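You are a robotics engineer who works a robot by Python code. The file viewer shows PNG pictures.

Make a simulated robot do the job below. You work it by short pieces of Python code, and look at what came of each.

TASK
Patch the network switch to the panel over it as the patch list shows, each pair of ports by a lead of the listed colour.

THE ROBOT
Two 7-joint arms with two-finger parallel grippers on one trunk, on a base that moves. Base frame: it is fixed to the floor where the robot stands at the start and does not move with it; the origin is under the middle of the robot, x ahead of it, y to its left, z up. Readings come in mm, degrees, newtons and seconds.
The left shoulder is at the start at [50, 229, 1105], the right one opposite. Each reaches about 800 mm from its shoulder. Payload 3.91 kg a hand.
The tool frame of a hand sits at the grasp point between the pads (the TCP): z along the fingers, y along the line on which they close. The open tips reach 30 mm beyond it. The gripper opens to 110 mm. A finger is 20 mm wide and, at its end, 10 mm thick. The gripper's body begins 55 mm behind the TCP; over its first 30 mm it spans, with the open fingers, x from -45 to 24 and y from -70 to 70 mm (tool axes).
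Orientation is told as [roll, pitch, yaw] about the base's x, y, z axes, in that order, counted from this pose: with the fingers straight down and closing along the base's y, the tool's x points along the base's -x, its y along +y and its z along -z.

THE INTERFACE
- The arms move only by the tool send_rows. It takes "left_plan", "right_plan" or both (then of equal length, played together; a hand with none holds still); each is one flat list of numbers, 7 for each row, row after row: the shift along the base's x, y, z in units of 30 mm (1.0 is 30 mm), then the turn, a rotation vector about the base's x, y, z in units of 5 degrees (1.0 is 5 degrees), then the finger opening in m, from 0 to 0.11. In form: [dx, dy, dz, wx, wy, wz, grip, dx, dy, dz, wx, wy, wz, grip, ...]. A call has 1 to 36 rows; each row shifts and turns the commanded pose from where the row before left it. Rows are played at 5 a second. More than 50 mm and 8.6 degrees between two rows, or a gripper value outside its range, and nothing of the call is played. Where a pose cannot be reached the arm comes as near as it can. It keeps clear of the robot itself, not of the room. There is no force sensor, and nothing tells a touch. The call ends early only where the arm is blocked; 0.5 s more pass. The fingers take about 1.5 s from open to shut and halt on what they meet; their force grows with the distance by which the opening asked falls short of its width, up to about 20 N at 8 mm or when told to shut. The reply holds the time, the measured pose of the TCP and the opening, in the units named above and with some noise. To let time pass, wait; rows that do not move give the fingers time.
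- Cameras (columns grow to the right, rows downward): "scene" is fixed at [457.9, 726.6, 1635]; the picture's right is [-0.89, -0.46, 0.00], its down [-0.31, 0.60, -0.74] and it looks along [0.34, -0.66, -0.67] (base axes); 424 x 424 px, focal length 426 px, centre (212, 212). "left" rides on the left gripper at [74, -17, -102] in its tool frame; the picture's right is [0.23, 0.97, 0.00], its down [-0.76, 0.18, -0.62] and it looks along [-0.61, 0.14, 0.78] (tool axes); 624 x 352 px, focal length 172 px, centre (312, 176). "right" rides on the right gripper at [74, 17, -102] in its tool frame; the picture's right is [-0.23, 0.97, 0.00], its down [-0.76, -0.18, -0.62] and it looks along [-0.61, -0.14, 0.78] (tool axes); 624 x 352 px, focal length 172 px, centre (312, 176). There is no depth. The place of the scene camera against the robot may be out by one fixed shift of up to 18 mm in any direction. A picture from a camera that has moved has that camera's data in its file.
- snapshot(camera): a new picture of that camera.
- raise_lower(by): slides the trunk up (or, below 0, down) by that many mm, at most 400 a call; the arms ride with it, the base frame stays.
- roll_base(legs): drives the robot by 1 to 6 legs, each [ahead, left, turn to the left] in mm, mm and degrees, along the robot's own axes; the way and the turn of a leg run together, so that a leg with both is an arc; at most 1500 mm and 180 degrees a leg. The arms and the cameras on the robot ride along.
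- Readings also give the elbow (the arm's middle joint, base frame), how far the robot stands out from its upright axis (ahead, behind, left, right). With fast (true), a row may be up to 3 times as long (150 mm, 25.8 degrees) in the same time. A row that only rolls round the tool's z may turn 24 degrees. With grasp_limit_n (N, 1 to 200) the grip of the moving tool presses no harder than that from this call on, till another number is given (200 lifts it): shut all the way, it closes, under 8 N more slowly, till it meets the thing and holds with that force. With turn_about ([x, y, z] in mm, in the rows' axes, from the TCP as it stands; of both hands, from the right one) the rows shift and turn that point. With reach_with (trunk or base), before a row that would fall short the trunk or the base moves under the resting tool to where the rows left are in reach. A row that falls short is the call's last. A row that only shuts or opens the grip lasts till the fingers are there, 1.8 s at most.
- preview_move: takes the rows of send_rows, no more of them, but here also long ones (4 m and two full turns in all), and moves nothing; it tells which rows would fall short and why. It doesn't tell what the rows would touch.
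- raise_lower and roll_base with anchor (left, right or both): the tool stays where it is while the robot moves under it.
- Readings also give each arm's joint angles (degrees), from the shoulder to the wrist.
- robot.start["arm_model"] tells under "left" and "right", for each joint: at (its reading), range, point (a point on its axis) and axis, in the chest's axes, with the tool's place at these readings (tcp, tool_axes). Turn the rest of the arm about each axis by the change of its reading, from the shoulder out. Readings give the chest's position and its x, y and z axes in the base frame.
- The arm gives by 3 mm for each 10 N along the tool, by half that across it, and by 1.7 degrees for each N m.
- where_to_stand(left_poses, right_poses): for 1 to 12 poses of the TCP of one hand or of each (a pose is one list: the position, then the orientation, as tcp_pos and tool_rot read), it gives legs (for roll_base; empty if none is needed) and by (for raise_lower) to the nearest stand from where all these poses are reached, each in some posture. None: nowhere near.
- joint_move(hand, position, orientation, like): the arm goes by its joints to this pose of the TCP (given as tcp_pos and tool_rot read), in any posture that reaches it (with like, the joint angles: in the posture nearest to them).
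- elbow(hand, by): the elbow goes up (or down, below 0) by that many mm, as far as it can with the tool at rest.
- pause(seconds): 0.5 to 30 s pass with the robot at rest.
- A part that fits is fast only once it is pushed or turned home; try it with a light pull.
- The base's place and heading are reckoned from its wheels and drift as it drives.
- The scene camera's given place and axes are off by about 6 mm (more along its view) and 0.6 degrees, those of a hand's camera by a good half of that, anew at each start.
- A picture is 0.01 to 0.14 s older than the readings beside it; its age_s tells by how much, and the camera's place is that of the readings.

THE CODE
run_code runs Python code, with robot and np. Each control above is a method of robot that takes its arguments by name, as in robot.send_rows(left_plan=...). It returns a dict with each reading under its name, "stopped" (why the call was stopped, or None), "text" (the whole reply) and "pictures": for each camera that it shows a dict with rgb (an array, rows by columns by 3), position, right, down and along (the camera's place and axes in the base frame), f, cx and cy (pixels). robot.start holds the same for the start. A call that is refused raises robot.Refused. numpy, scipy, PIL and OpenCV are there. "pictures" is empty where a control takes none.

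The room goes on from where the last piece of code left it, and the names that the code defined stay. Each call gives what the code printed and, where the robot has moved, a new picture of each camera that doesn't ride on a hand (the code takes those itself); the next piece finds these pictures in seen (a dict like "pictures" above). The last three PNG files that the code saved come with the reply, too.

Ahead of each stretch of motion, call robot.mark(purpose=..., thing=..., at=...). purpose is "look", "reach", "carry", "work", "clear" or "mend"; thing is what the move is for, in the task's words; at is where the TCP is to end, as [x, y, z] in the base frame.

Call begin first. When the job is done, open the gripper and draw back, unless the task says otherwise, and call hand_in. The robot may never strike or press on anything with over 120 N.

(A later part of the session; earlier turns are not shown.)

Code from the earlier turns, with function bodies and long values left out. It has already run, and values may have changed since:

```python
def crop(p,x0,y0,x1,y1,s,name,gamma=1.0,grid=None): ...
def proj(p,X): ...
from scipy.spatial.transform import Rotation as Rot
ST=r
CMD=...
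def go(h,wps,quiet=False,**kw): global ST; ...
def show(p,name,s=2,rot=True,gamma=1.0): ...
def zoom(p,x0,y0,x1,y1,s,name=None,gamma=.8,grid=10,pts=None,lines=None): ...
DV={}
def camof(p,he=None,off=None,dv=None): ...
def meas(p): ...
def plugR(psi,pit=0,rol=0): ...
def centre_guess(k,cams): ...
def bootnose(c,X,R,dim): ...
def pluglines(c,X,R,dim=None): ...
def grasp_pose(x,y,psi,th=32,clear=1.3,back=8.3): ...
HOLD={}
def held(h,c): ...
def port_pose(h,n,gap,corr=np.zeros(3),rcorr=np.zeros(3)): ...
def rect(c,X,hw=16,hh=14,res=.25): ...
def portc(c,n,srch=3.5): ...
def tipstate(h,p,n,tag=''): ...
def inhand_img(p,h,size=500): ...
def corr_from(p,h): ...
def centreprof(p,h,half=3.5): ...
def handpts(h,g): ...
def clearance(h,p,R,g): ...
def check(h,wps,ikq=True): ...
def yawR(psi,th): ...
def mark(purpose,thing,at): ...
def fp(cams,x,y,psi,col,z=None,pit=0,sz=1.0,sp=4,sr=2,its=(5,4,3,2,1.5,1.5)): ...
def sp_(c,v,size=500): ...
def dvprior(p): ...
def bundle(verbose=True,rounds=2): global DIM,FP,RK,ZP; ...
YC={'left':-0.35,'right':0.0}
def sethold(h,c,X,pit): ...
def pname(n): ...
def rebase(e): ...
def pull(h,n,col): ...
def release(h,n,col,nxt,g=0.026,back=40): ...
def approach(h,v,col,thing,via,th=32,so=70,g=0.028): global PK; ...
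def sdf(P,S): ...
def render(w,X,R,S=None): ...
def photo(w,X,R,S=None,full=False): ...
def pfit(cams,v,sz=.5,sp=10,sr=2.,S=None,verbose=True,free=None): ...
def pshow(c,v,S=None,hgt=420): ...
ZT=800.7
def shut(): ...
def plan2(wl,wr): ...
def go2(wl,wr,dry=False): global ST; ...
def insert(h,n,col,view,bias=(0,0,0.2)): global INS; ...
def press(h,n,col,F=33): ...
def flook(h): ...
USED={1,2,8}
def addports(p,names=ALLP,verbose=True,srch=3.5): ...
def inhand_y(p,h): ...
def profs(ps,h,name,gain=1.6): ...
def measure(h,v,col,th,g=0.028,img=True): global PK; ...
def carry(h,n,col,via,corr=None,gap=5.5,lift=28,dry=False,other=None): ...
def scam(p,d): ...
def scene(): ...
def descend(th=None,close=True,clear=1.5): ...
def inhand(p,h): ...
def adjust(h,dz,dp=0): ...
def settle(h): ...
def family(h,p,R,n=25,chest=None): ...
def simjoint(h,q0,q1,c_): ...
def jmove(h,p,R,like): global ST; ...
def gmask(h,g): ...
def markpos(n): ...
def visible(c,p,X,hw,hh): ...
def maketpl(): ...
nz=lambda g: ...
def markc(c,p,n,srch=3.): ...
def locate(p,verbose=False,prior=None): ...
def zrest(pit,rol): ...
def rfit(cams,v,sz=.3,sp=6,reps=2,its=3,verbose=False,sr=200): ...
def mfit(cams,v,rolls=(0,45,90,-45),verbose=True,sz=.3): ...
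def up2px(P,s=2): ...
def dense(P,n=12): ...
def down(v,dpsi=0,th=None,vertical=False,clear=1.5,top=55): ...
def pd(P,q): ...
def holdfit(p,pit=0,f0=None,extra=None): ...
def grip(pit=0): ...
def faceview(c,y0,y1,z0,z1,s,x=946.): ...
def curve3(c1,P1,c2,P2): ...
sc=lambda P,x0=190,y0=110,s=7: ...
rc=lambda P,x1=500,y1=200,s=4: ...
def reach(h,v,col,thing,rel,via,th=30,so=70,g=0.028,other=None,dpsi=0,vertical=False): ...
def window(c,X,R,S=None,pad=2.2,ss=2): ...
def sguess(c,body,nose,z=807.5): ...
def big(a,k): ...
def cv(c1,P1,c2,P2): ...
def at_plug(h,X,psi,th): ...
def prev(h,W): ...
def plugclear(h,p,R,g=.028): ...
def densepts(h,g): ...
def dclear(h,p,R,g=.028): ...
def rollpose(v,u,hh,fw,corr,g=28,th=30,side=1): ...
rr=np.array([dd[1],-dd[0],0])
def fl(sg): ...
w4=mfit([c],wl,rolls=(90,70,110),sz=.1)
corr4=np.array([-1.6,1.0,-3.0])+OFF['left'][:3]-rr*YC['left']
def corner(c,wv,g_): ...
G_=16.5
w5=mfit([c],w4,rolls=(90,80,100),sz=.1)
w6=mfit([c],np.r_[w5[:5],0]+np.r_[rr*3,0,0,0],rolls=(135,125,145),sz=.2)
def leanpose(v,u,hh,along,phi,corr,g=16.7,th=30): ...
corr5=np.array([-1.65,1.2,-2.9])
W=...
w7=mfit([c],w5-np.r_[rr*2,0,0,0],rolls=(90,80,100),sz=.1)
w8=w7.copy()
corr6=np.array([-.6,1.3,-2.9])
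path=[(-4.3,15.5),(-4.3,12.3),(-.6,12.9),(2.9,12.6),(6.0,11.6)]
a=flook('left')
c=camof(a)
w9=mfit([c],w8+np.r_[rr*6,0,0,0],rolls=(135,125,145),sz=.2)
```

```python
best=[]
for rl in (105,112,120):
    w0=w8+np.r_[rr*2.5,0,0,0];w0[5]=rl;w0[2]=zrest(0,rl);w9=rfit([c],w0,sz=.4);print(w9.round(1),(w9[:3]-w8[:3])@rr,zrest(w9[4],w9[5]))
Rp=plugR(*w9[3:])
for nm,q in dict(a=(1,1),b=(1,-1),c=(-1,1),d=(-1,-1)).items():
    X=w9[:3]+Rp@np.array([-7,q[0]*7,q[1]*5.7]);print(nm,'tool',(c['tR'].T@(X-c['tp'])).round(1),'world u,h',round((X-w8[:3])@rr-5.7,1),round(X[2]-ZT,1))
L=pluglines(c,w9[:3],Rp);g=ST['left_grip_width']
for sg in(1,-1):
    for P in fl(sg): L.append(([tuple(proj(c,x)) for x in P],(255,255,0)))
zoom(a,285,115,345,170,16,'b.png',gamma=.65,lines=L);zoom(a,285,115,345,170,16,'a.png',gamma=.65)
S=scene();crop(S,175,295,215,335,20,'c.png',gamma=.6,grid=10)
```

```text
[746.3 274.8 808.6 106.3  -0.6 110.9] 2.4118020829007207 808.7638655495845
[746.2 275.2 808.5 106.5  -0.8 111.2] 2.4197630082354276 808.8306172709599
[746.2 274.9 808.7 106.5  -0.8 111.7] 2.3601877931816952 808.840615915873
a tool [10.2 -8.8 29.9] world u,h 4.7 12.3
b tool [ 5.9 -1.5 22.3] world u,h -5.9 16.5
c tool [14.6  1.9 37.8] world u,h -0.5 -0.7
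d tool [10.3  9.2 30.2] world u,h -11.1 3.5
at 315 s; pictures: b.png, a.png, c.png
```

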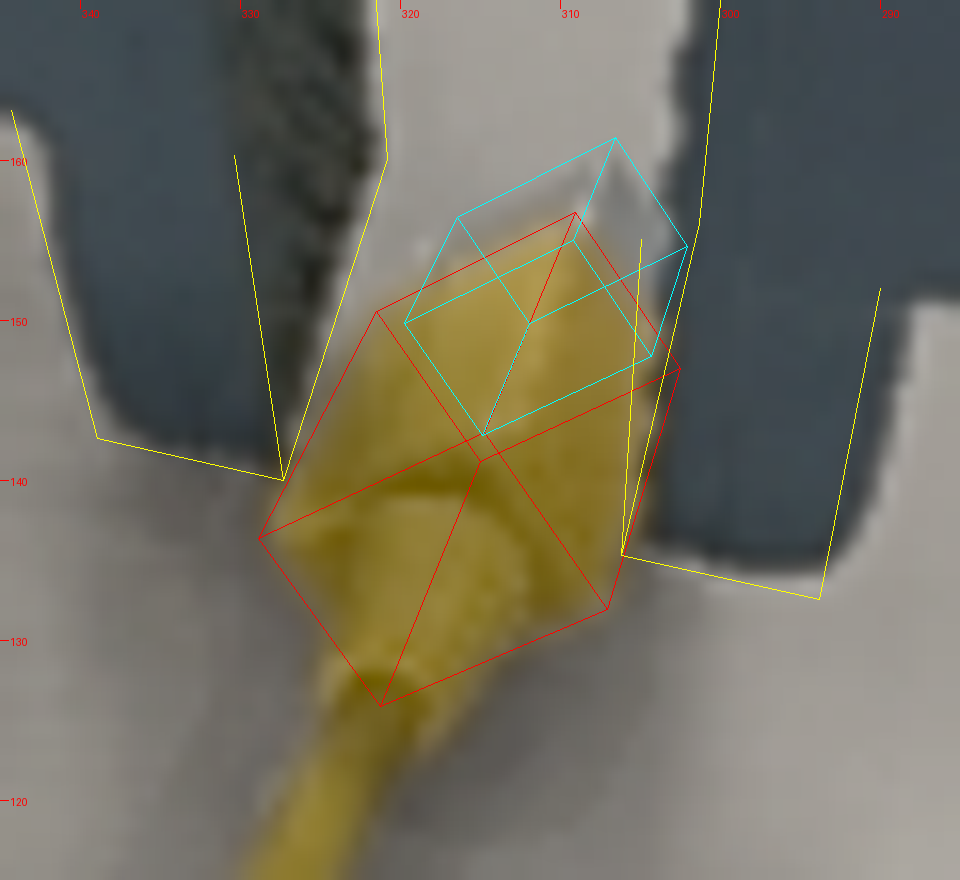

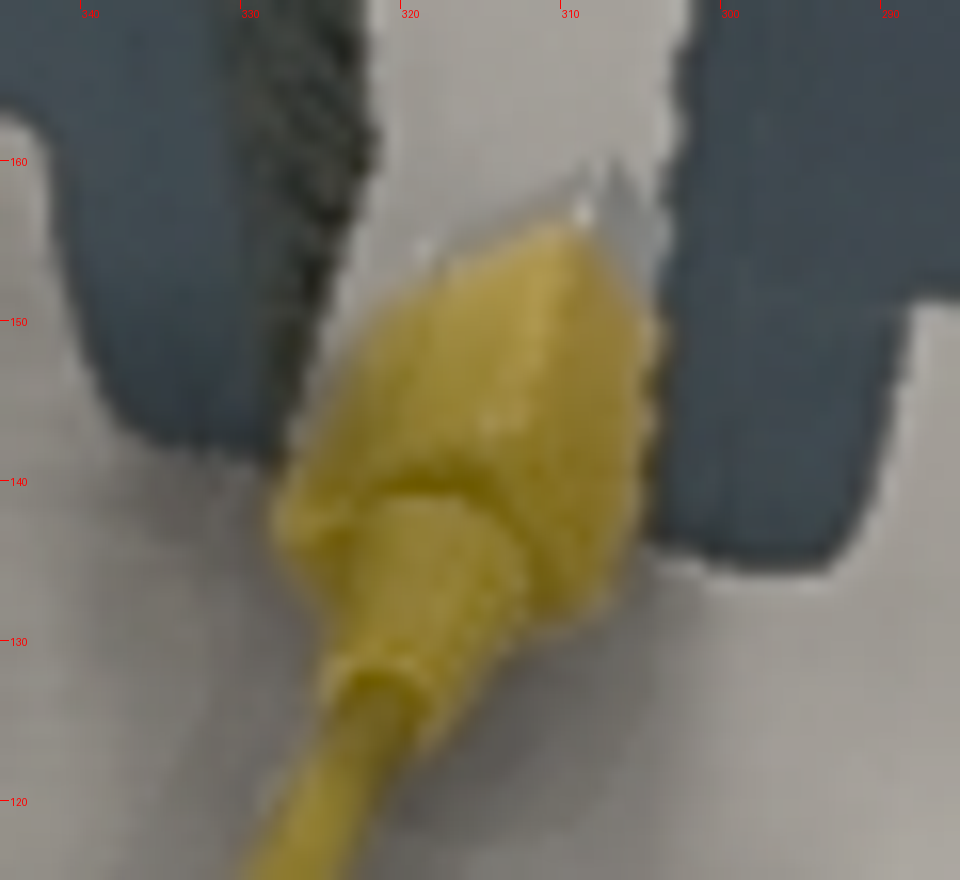

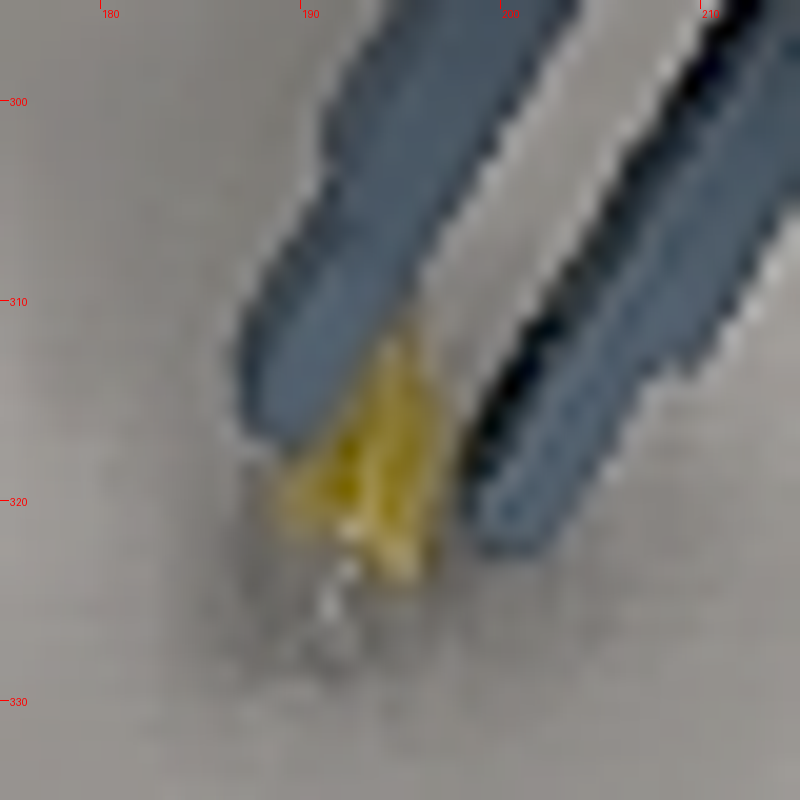

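```python
ps=np.radians(w8[3]);d3=np.array([np.cos(ps),np.sin(ps),0]);r3=np.array([d3[1],-d3[0],0])
Pv=np.r_[w8[:2],ZT]+r3*(5.7-.5);dv0=DV[a['id']][:3].copy();p0,R0_,_=CMD['left']
W=[]
for k,(D,pz,lat) in enumerate([(7,.3,0),(14,1.2,.3),(21,2.4,1),(28,3.6,2.2)]):
    Q=Rot.from_rotvec(d3*np.radians(D)).as_matrix();W.append((Pv+Q@(p0+dv0-Pv)-dv0+r3*lat-[0,0,pz],Q@R0_,G_/1000,10,7.2))
r=go('left',W)
a=flook('left');c=camof(a);print(DV[a['id']]);corner(c,w8,ST['left_grip_width'])
def rollfit(c,rolls,sh):
    out=[]
    for rl in rolls:
        w0=w8+np.r_[r3*sh,0,0,0];w0[5]=rl;w0[2]=zrest(0,rl);out.append(rfit([c],w0,sz=.4));print(out[-1].round(1),round((out[-1][:3]-w8[:3])@r3,1))
    w9=out[0];Rp=plugR(*w9[3:])
    for nm,q in dict(A=(1,1),B=(1,-1),P=(-1,1),C=(-1,-1)).items():
        X=w9[:3]+Rp@np.array([-7,q[0]*7,q[1]*5.7]);print(nm,'tool',(c['tR'].T@(X-c['tp'])).round(1),'world u,h',round((X-w8[:3])@r3-5.7,1),round(X[2]-ZT,1))
    return w9
w9=rollfit(c,(145,135,160),7)
zoom(a,285,115,345,170,16,'b.png',gamma=.65,lines=pluglines(c,w9[:3],plugR(*w9[3:])));zoom(a,285,115,345,170,16,'a.png',gamma=.65)
```

```text
left t 316.0 tcp [758.  264.  836.5] rot [0.1, -29.8, 106.7] err [-0.8  0.5 -2.6] [-0.2  0.   0.3] w 16.5 q [101.2, 36.0, -124.0, 110.2, -91.3, 91.1, -1.5] elb [681.9, 417.3, 1148.7] chest [374.0, 18.3, 1106.5]  
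[-1.26436238  1.38141723 -2.83297231 -0.15011588  0.03115565  0.21160589]
corner: u 12.7 along -6.4 h 4.7
[751.  276.3 808.8 106.9   2.  136.3] 7.3
[750.7 276.7 809.  106.6   2.  131.5] 7.1
[751.5 276.3 808.1 106.    1.7 152.5] 7.8
A tool [ 8.1 -6.1 25.9] world u,h 10.7 9.1
B tool [ 3.8  1.8 18.9] world u,h 2.8 17.3
P tool [13.2  4.  34.1] world u,h 0.6 -0.6
C tool [ 8.9 11.9 27.1] world u,h -7.3 7.7
at 316 s; pictures: scene, b.png, a.png
```

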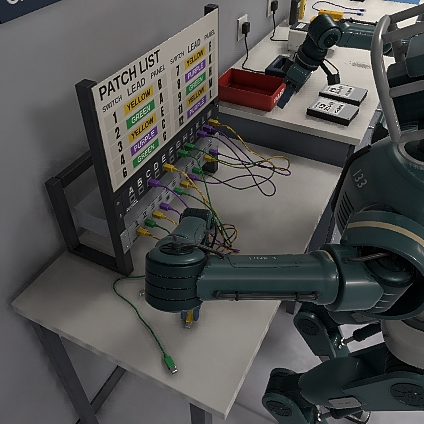

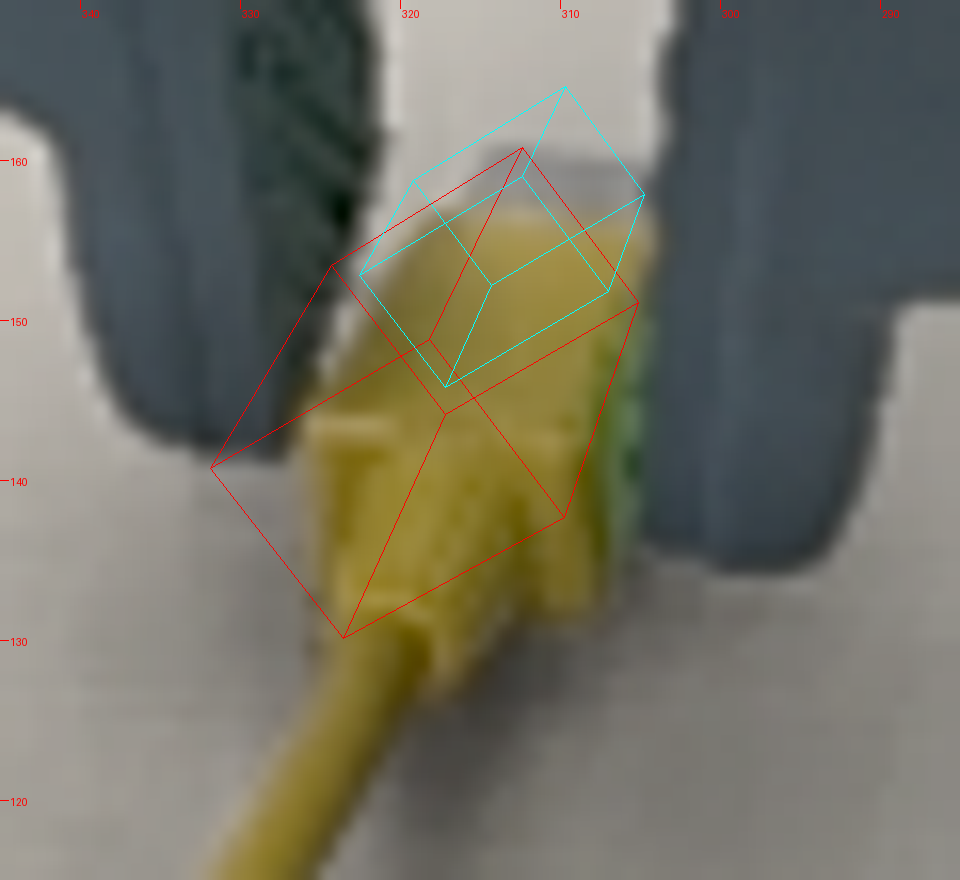

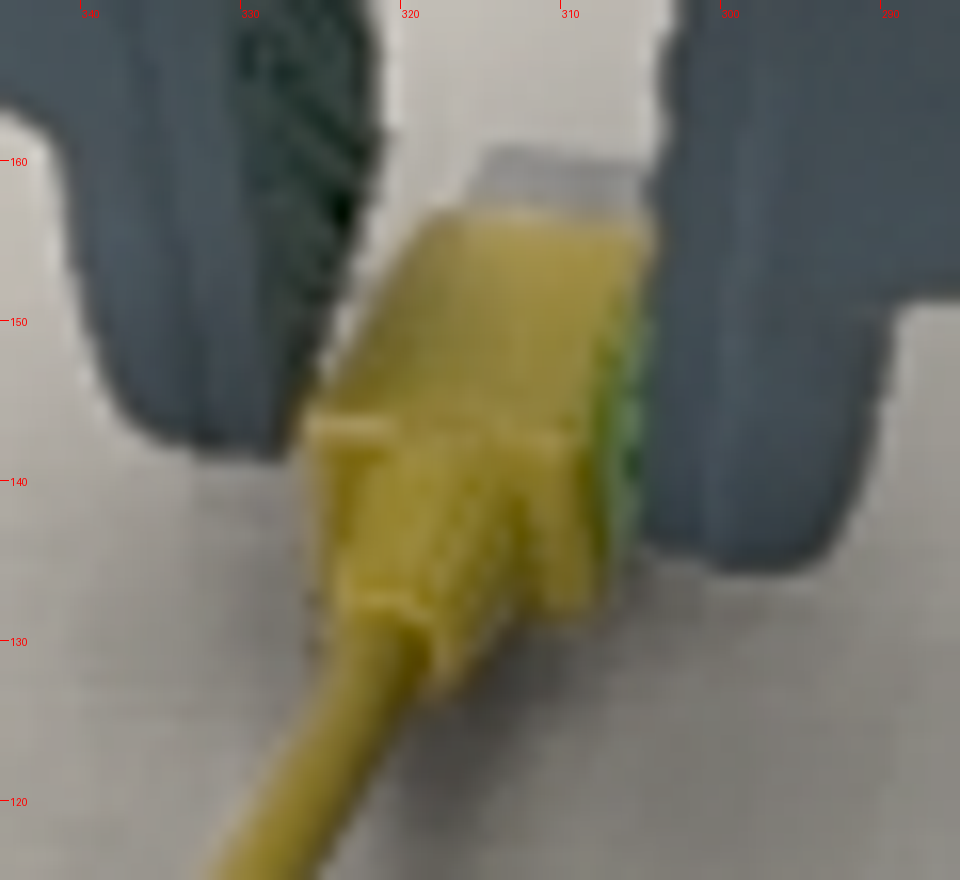

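```python
p0,R0_,_=CMD['left']
mark('reach','free plug of the yellow lead of switch port 7',p0+r3*1-d3*2-[0,0,3])
r=go('left',[(p0+r3*1-d3*2-[0,0,3],R0_,G_/1000,4)])
a=flook('left');c=camof(a);corner(c,w8,ST['left_grip_width']);w9=rollfit(c,(172,180),9)
zoom(a,285,115,345,170,14,'b.png',gamma=.65)
PK.update(at=a,v1=np.r_[w9[:5],0])
ok=grip(0);print(ok,HOLD['left'])
zoom(PK['shut'],285,115,345,170,14,'c.png',gamma=.65)
```

```text
left t 316.5 tcp [758.5 262.7 833.2] rot [0.1, -29.8, 106.7] err [-1.8  0.9 -2.9] [-0.2  0.   0.3] w 16.4 q [100.7, 35.6, -124.0, 109.6, -91.6, 90.8, -1.5] elb [686.4, 417.3, 1140.7] chest [374.2, 18.4, 1106.5]  
corner: u 13.7 along -8.8 h 0.9
[753.7 277.3 806.5 105.1   0.5 173.2] 10.2
[753.7 277.9 806.  105.1  -0.7 174.1] 10.3
A tool [ 8.2 -6.4 30.8] world u,h 12.0 1.0
B tool [ 2.4 -5.  21. ] world u,h 10.7 12.4
P tool [ 8.7  7.5 32.4] world u,h -1.9 -0.6
C tool [ 3.   8.9 22.7] world u,h -3.2 10.7
width 14.1
holdfit [13.82  0.87 -0.12] from 15.4
hold [ 0.34  0.02 30.35] th 30.7
True {'X': array([ 0.34075781,  0.3       , 30.35112463]), 'th': np.float64(30.670618096414717), 'y': np.float64(0.01732668199690516)}
at 317 s; pictures: scene, b.png, a.png, c.png
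```

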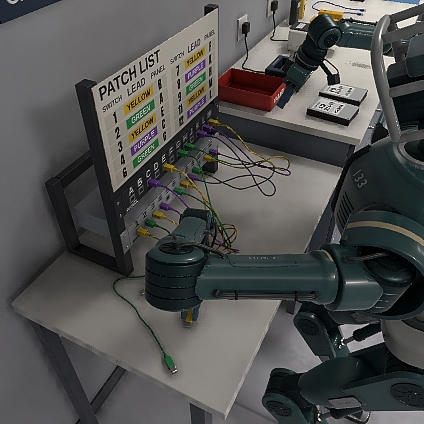

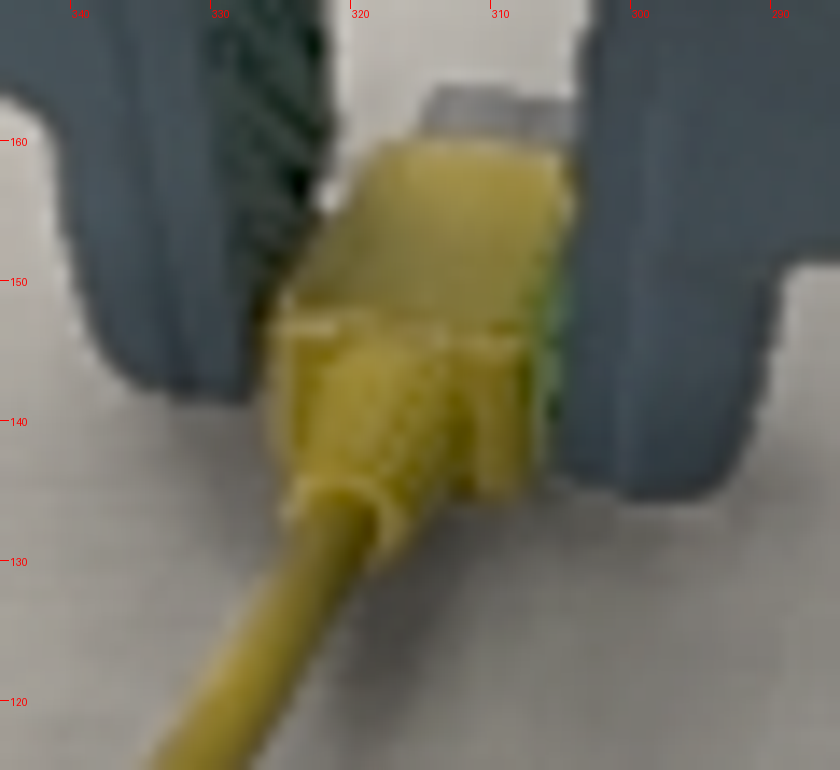

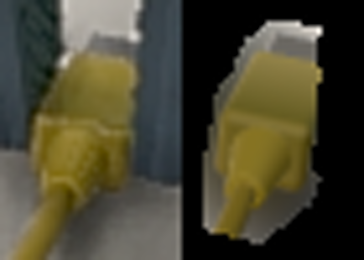

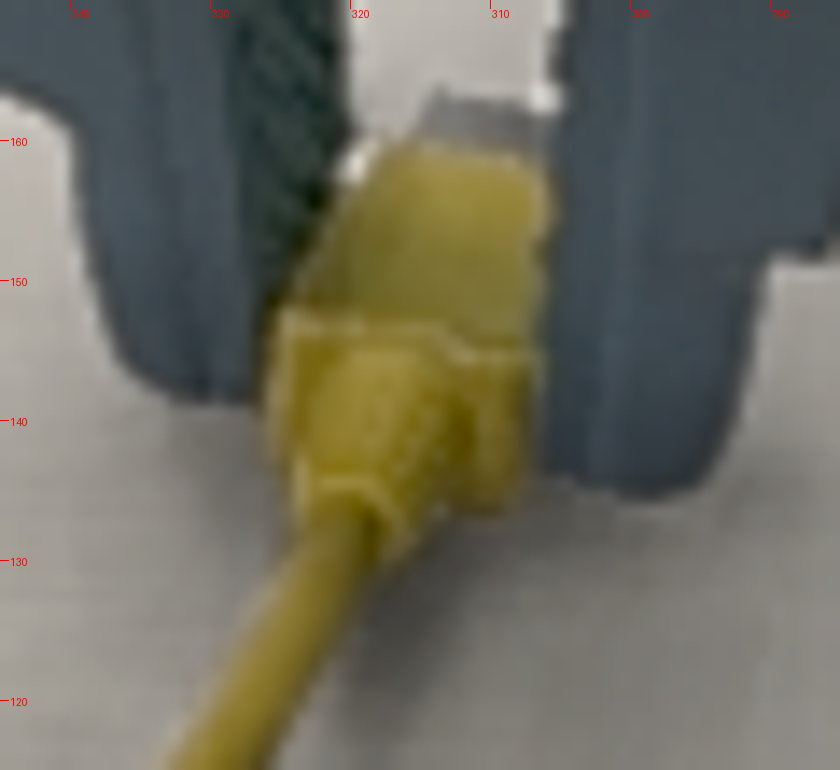

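```python
th=HOLD['left']['th']
via=[((765,195,955),yawR(75,th),0,42,8.4),((780,90,1045),yawR(28,th),0,42,8.4),((825,12,1055),yawR(0,th),0,42,8.4)]
a=carry('left','F','Y',via,corr=np.array([-.3,1.5,-2.7]))
if a is not None: print(settle('left'));tipstate('left',a,'F');zoom(a,255,105,375,195,7,'a.png',gamma=.65)
```

```text
every row is in reach [ 20.  34.  19.  80. 405.]
left t 322.1 tcp [ 901.1    4.6 1034.5] rot [-0.2, -30.6, 0.1] err [-0.6  0.9 -3.4] [-0.2  0.1  0.1] w 14.1 q [111.9, 11.5, -99.8, 90.1, -98.6, 78.4, -99.8] elb [712.7, 291.9, 1217.2] chest [373.9, 19.0, 1104.5]  
pre tip-port [-6.64 -0.93 -0.44] ang [-0.11  0.04  0.02] dv [-1.42  0.52 -3.11 -0.11  0.04  0.15] n (4, 9, 13) rms 0.12
in hand: shut [ 0.01 -0.8  -0.19] port [-0.1  -0.77 -0.14]
True
 tip-port [-6.64 -0.93 -0.26] ang [-0.11 -0.51  0.02] dv [-1.42  0.52 -3.11 -0.11  0.04  0.15] n (4, 9, 13) rms 0.12
at 322 s; pictures: scene, b.png, c.png, a.png
```

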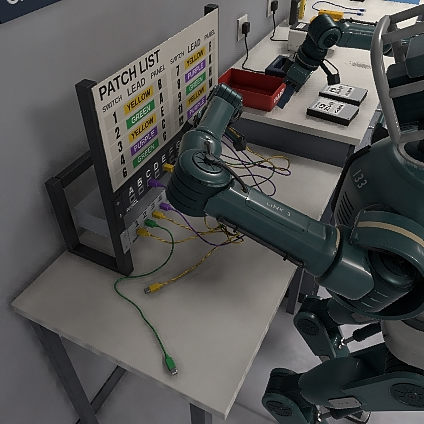

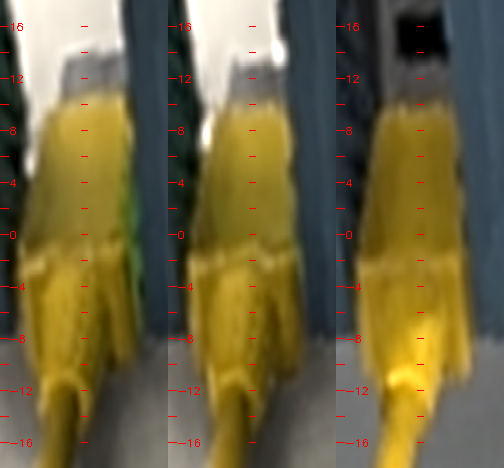

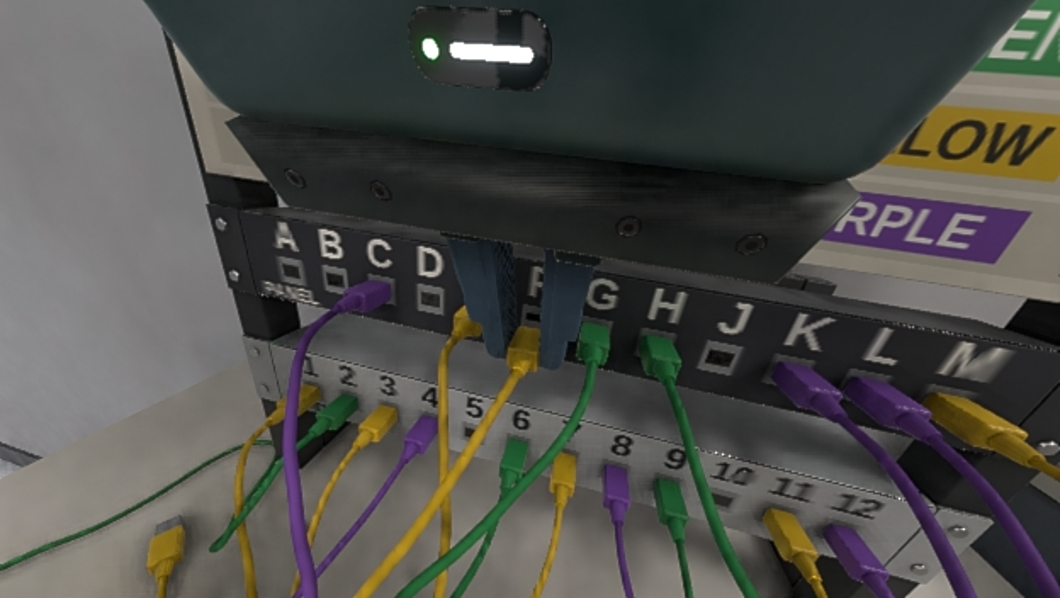

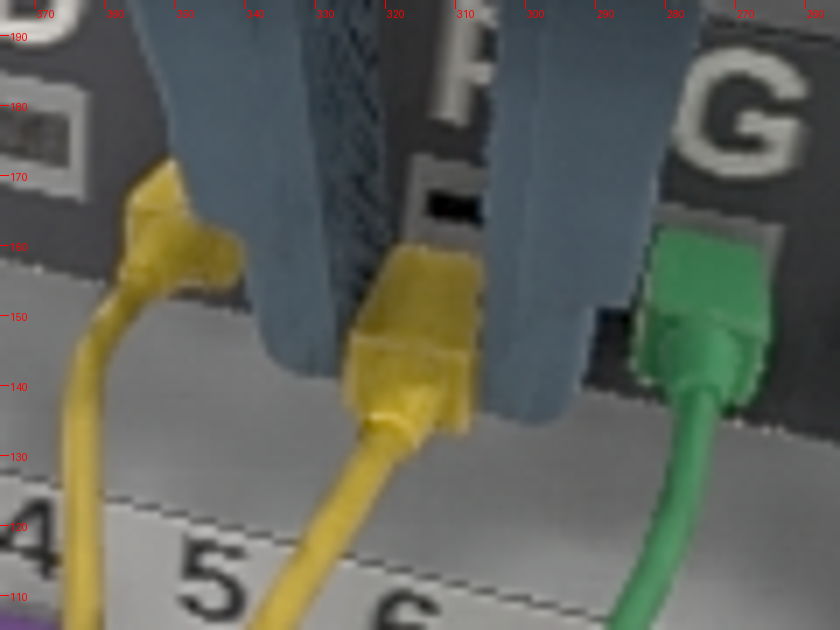

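```python
aF=a
S=scene();crop(S,130,180,270,310,8,'a.png',gamma=.75,grid=10)
zoom(aF,230,0,520,130,4.5,'b.png',gamma=.7)
rv=flook('right');show(rv,'c.png',2)
```

```text
at 322 s; pictures: a.png, b.png, c.png
```

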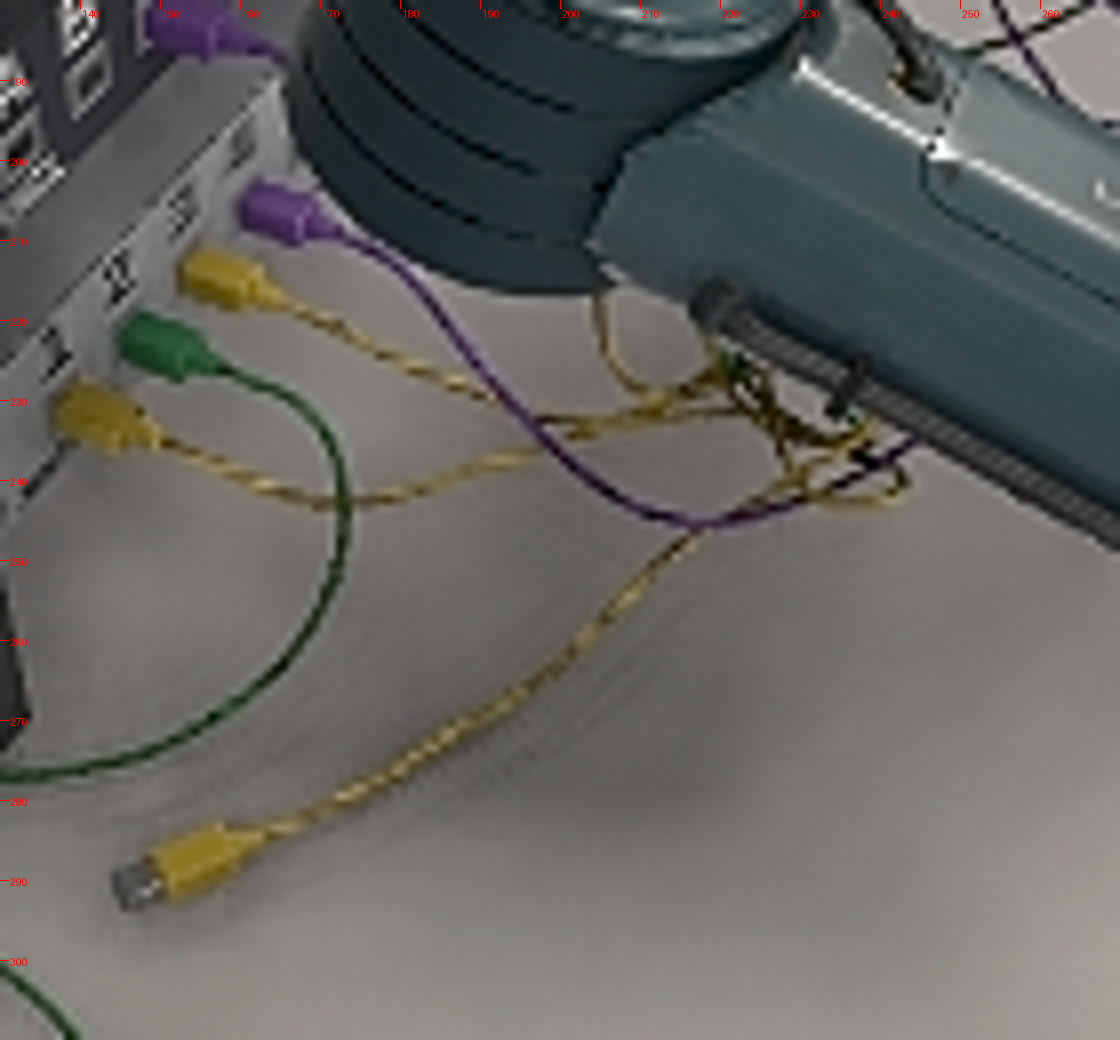

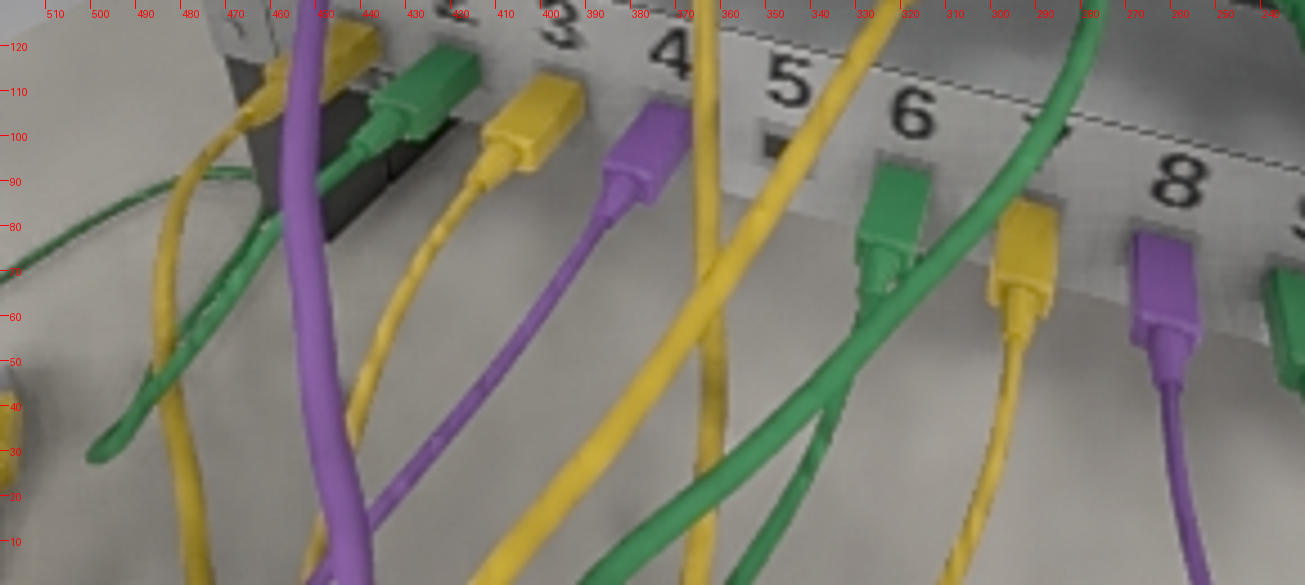

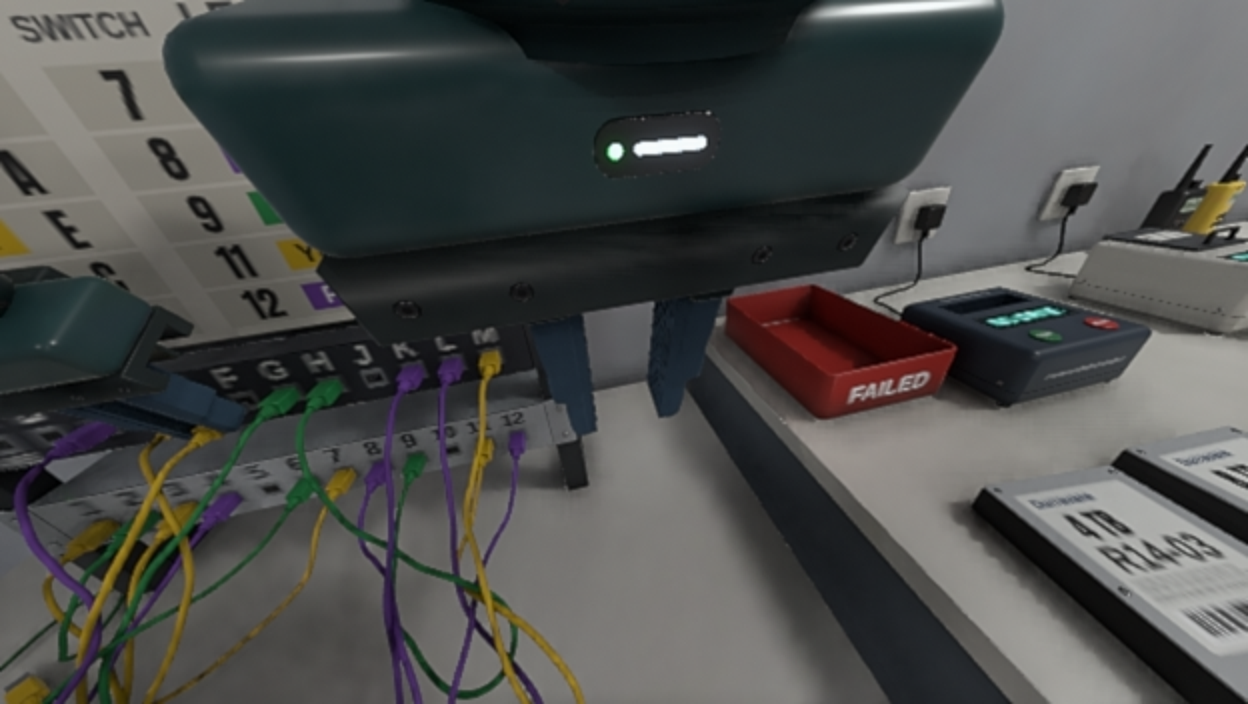

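```python
ok=insert('left','F','Y',aF,bias=(0,0,-.05));print(ok)
profs(INS['views'],'left','b.png');zoom(INS['views'][-1],255,105,375,195,7,'a.png',gamma=.65)
```

```text
fed tip-port [ 5.29  0.01 -0.05] ang [ 0.15  0.17 -0.02] dv [-2.57  0.38 -2.49  0.15  0.17  0.12] n (4, 10, 14) rms 0.13
home tip-port [12.59  0.02 -0.07] ang [ 0.25  0.5  -0.13] dv [-6.92  0.41 -1.05  0.25  0.5   0.  ] n (4, 11, 15) rms 0.13
force about 30 N
pull tip-port [12.6   0.04 -0.  ] ang [ 0.04 -0.05 -0.05] dv [ 0.11  0.46 -3.57  0.04 -0.05  0.08] n (4, 11, 15) rms 0.12
HOLDS -0.01 t 325.5 w 14.1
True
at 326 s; pictures: scene, b.png, a.png
```

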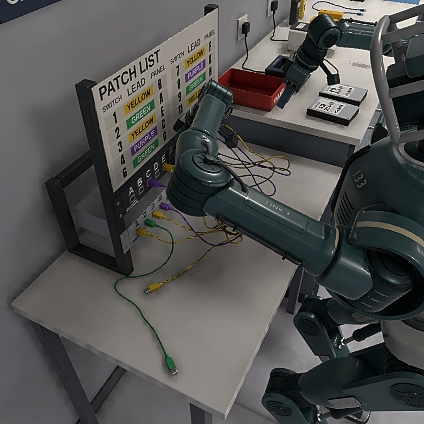

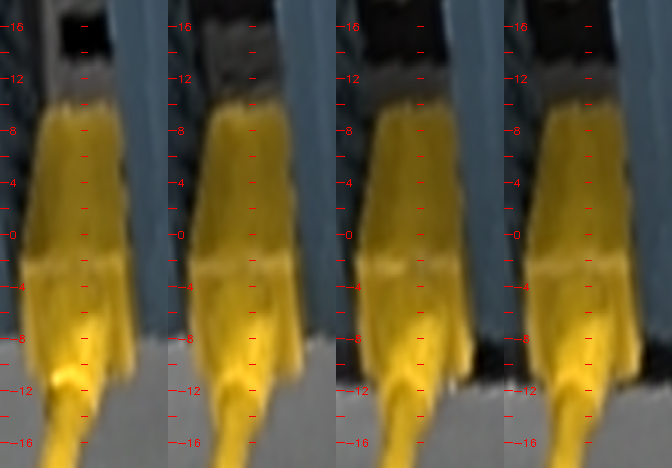

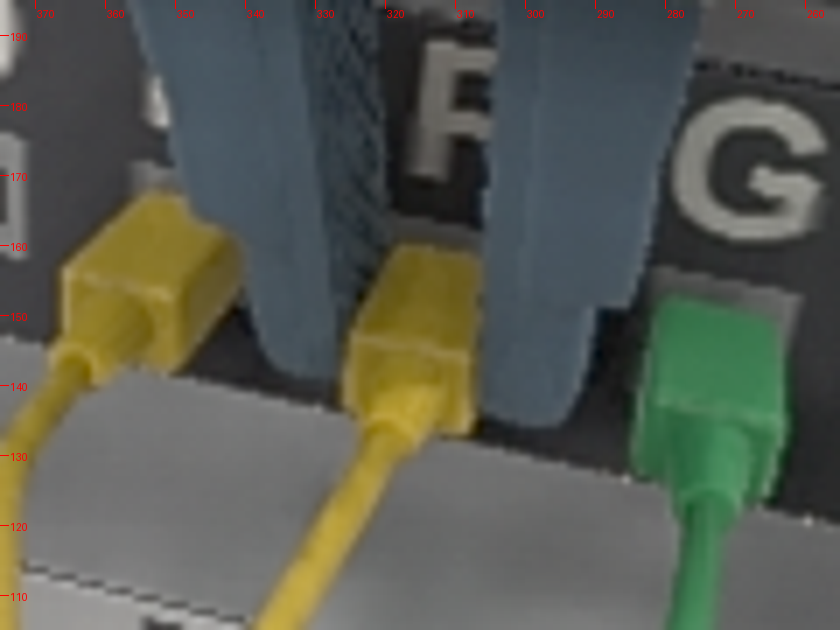

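```python
USED.add('F')
S=scene();crop(S,135,270,175,305,20,'a.png',gamma=.75,grid=5)
vY1=sguess(S,(155,287.7),(147.3,290.6))
cF=camof(INS['views'][-1]);cF0=camof(aF);PK['col']='Y'
w=fp([cF0],vY1[0],vY1[1],vY1[3],'Y',sz=.3);w=mfit([cF0],w,rolls=(0,45,90,-45),sz=.3);pshow(cF0,w,hgt=260).save('b.png')
for th in (28,32,38,44):
    for dp in (10,0,-12,-25):
        pg,Rg=grasp_pose(vY1[0],vY1[1],vY1[3]+dp,th=th);print(th,dp,dclear('left',pg,Rg),np.round(clearance('left',pg,Rg,.028)[3]))
```

```text
[868.9 239.4 807.5  52.8   2.    0. ]
plug [871.  239.5 806.7  54.4  -1.7  -0.5] n 46 rms 0.12
[871.3 239.2 806.9  54.3  -2.4  -1.5] | roll,score: [(-1, 0.94), (87, 1.25), (24, 1.25), (-41, 1.26)]
28 10 ('rack', 15.0, 'plugs', [(0.0, 1), (8.0, 2)]) 68.0
28 0 ('rack', 22.0, 'plugs', [(0.0, 1), (18.0, 2)]) 68.0
28 -12 ('rack', 32.0, 'plugs', [(1.0, 1), (26.0, 2)]) 68.0
28 -25 ('rack', 45.0, 'plugs', [(9.0, 1), (30.0, 2)]) 68.0
32 10 ('rack', 18.0, 'plugs', [(0.0, 1), (8.0, 2)]) 58.0
32 0 ('rack', 26.0, 'plugs', [(0.0, 1), (18.0, 2)]) 58.0
32 -12 ('rack', 37.0, 'plugs', [(1.0, 1), (26.0, 2)]) 58.0
32 -25 ('rack', 51.0, 'plugs', [(15.0, 1), (30.0, 2)]) 58.0
38 10 ('rack', 22.0, 'plugs', [(0.0, 1), (9.0, 2)]) 44.0
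38 0 ('rack', 31.0, 'plugs', [(0.0, 1), (18.0, 2)]) 44.0
38 -12 ('rack', 44.0, 'plugs', [(8.0, 1), (26.0, 2)]) 44.0
38 -25 ('rack', 59.0, 'plugs', [(23.0, 1), (32.0, 2)]) 44.0
44 10 ('rack', 27.0, 'plugs', [(0.0, 1), (8.0, 2)]) 29.0
44 0 ('rack', 37.0, 'plugs', [(2.0, 1), (18.0, 2)]) 29.0
44 -12 ('rack', 51.0, 'plugs', [(15.0, 1), (26.0, 2)]) 29.0
44 -25 ('rack', 59.0, 'plugs', [(32.0, 1), (36.0, 2)]) 29.0
at 326 s; pictures: a.png, b.png
```

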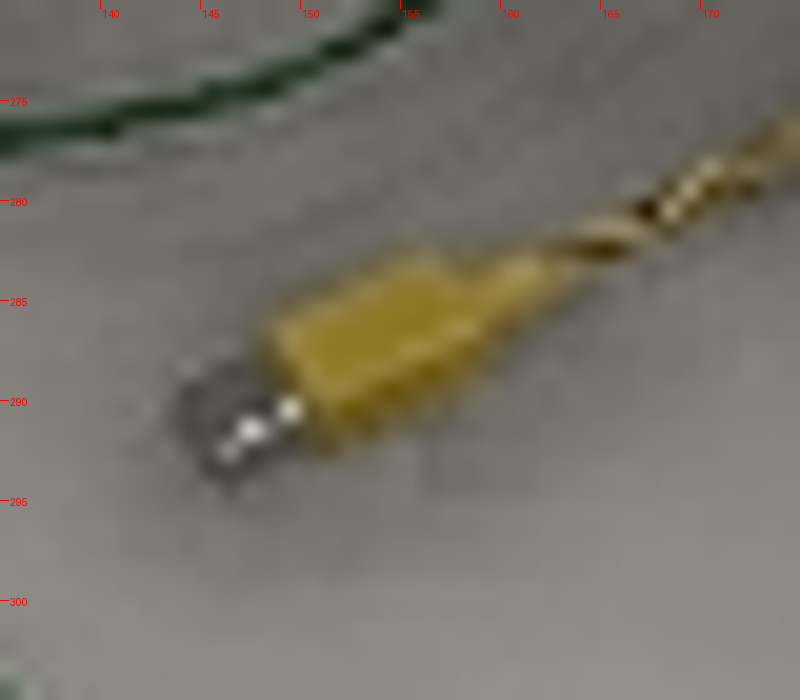

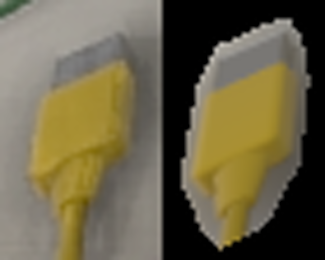

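```python
vY1=np.r_[870,239.3,806.7,54,0,0]
via=[((820,110,1085),yawR(8,33),.032,45),((800,225,1020),yawR(22,36),.032,45)]
v=reach('left',vY1,'Y','free plug of the yellow lead of switch port 1','yellow plug in panel port F',via,th=38,dpsi=-26,g=.032)
print(v)
```

```text
every row is in reach [ 20.  32.   2.  44. 413.]
left t 329.7 tcp [813.9 210.4 882.6] rot [0.2, -37.7, 28.0] err [-2.  -0.1 -4.2] [-0.   0.3  0.1] w 31.9 q [102.6, 39.3, -118.9, 126.7, -128.6, 85.8, -58.0] elb [673.5, 431.2, 1149.1] chest [374.2, 19.1, 1105.2]  
plug [872.8 239.2 806.3  59.6   0.    0.2] n 34 rms 0.07
[872.3 239.1 806.5  61.4  -0.9  -0.6] | roll,score: [(-1, 1.04), (-25, 1.31), (24, 1.32), (86, 1.38)]
[872.33113588 239.12672595 806.48537038  61.35868626  -0.87400205  -0.6006624 ]
at 330 s; pictures: scene, b.png, a.png
```

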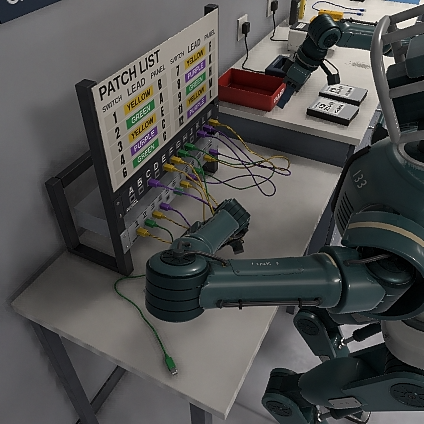

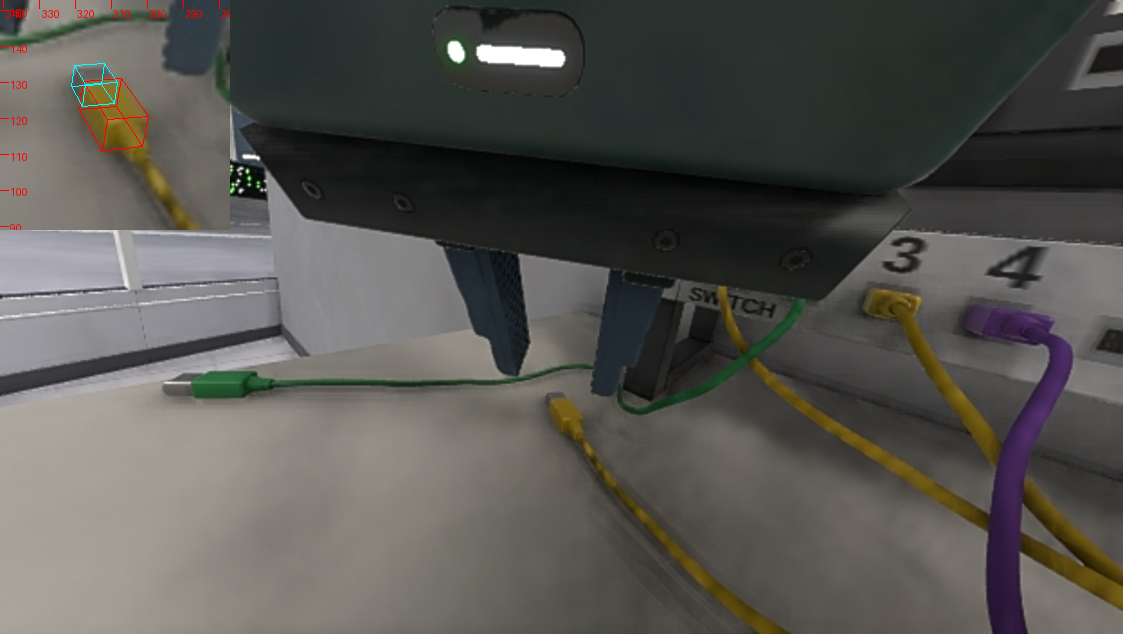

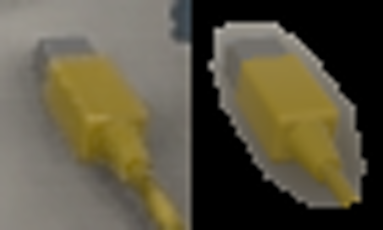

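```python
pg,Rg=grasp_pose(v[0],v[1],v[3]-26,th=41);print(dclear('left',pg,Rg,.032))
a=down(v,dpsi=-26,th=41)
if a is not None: show(a,'b.png',1.7)
```

```text
('rack', 50.0, 'plugs', [(15.0, 1), (26.0, 2)])
[ 50.  50.   6.  40. 545.]
left t 331.2 tcp [855.9 228.6 830.4] rot [0.0, -41.1, 35.4] err [-1.4  1.  -4.4] [ 0.1 -0.1  0. ] w 31.9 q [95.1, 35.0, -121.8, 114.0, -135.1, 83.9, -53.3] elb [689.5, 414.1, 1117.8] chest [374.3, 19.1, 1105.2]
at 331 s; pictures: scene, a.png, b.png
```

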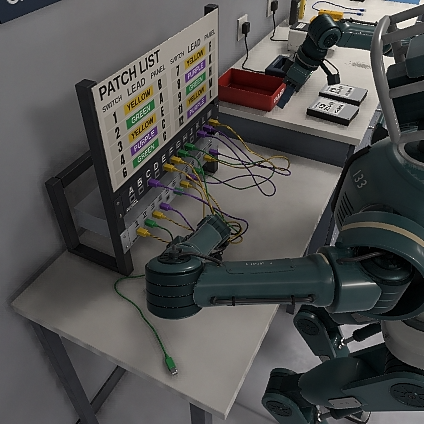

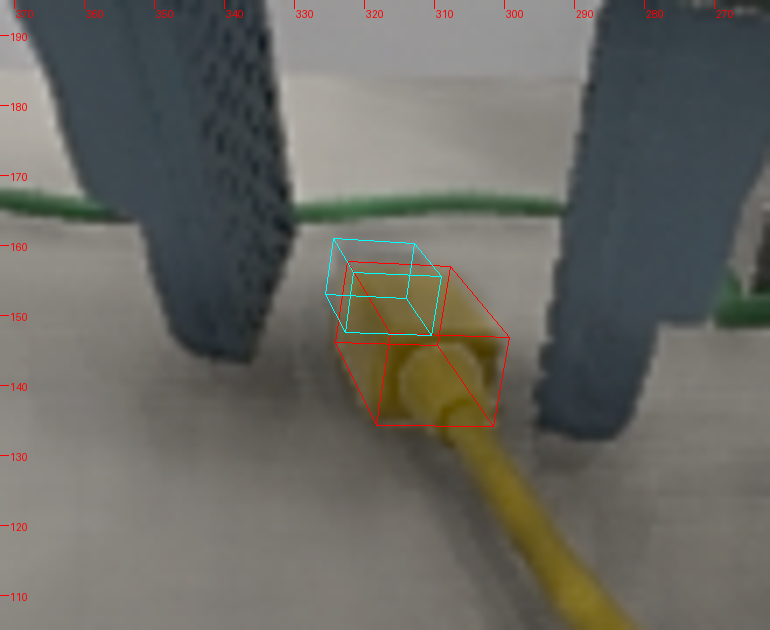

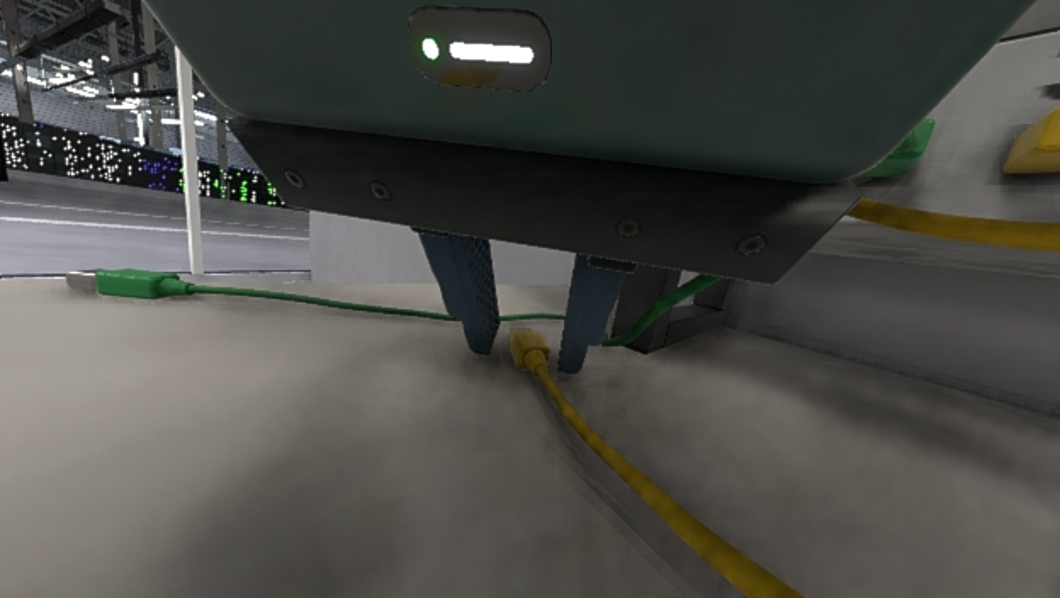

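```python
ok=grip(0);print(ok,HOLD['left'])
zoom(PK['shut'],275,115,355,185,11,'b.png',gamma=.6)
```

```text
width 14.0
holdfit [20.63  0.09 -0.66] from 19.5
hold [-0.54 -0.46 33.18] th 41.2
True {'X': array([-0.53738146,  0.3       , 33.18221251]), 'th': np.float64(41.16217103564751), 'y': np.float64(-0.4583121991942244)}
at 332 s; pictures: scene, a.png, b.png
```

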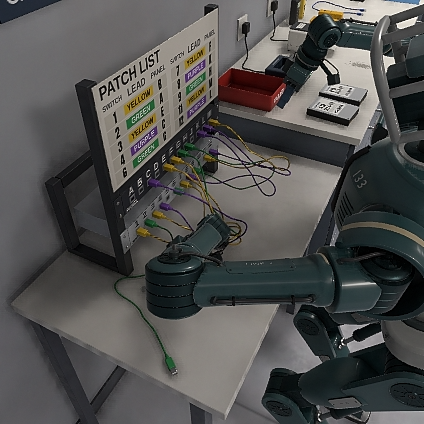

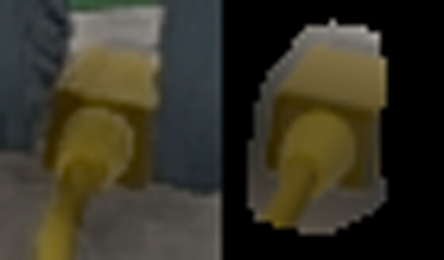

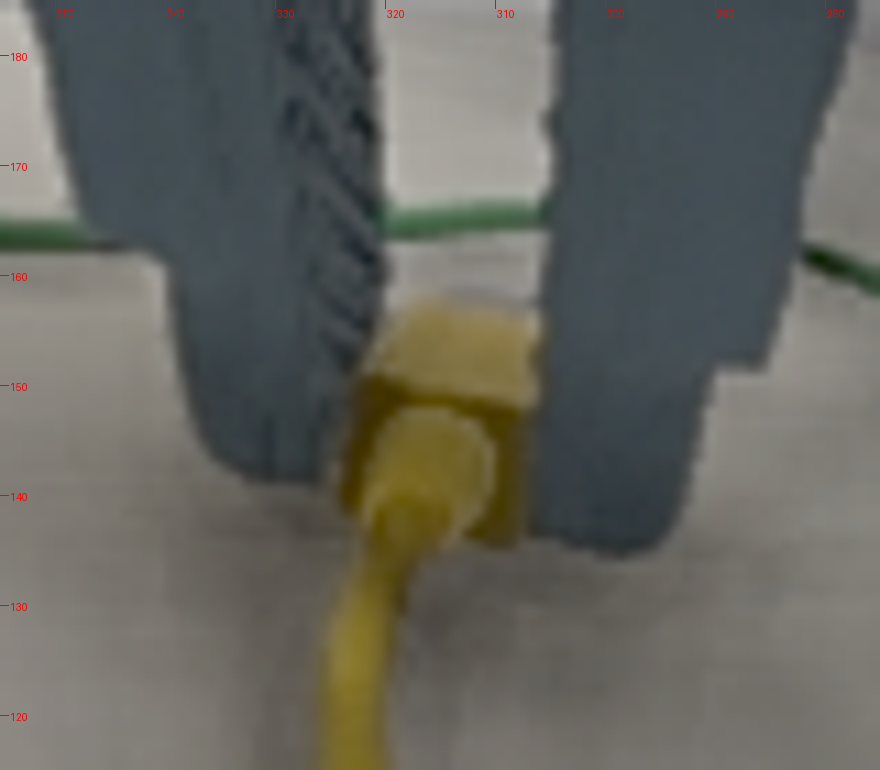

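```python
th=HOLD['left']['th'];p0,R0_,_=CMD['left']
via=[(p0-R0_[:,2]*45+[0,0,6],R0_,0,22),((805,215,980),yawR(18,th),0,42,8.4),((825,152,1048),yawR(0,th),0,42,8.4)]
a=carry('left','B','Y',via,corr=np.array([-1.2,1,-3]),lift=5)
if a is not None: print(settle('left'));tipstate('left',a,'B');zoom(a,255,105,375,195,7,'a.png',gamma=.65)
```

```text
every row is in reach [ 23.  50.  11.  45. 535.]
left t 335.5 tcp [ 894.6  140.5 1033.3] rot [0.0, -41.1, 0.0] err [-1.2  0.4 -3.3] [0.  0.1 0.1] w 14.0 q [116.4, 36.7, -106.8, 113.5, -112.0, 72.1, -97.9] elb [662.5, 420.4, 1214.6] chest [373.5, 17.9, 1103.6]  
pre tip-port [-6.14 -0.57 -0.82] ang [ 0.1   0.03 -0.02] dv [-1.83  0.3  -3.79  0.1   0.03  0.11] n (1, 6, 7) rms 0.09
in hand: shut [ 0.16 -0.59 -0.67] port [ 0.09 -2.74 -0.54]
True
 tip-port [-6.15 -0.57 -0.21] ang [ 0.1  -1.14 -0.02] dv [-1.83  0.3  -3.79  0.1   0.03  0.11] n (1, 6, 7) rms 0.09
at 336 s; pictures: scene, b.png, c.png, a.png
```

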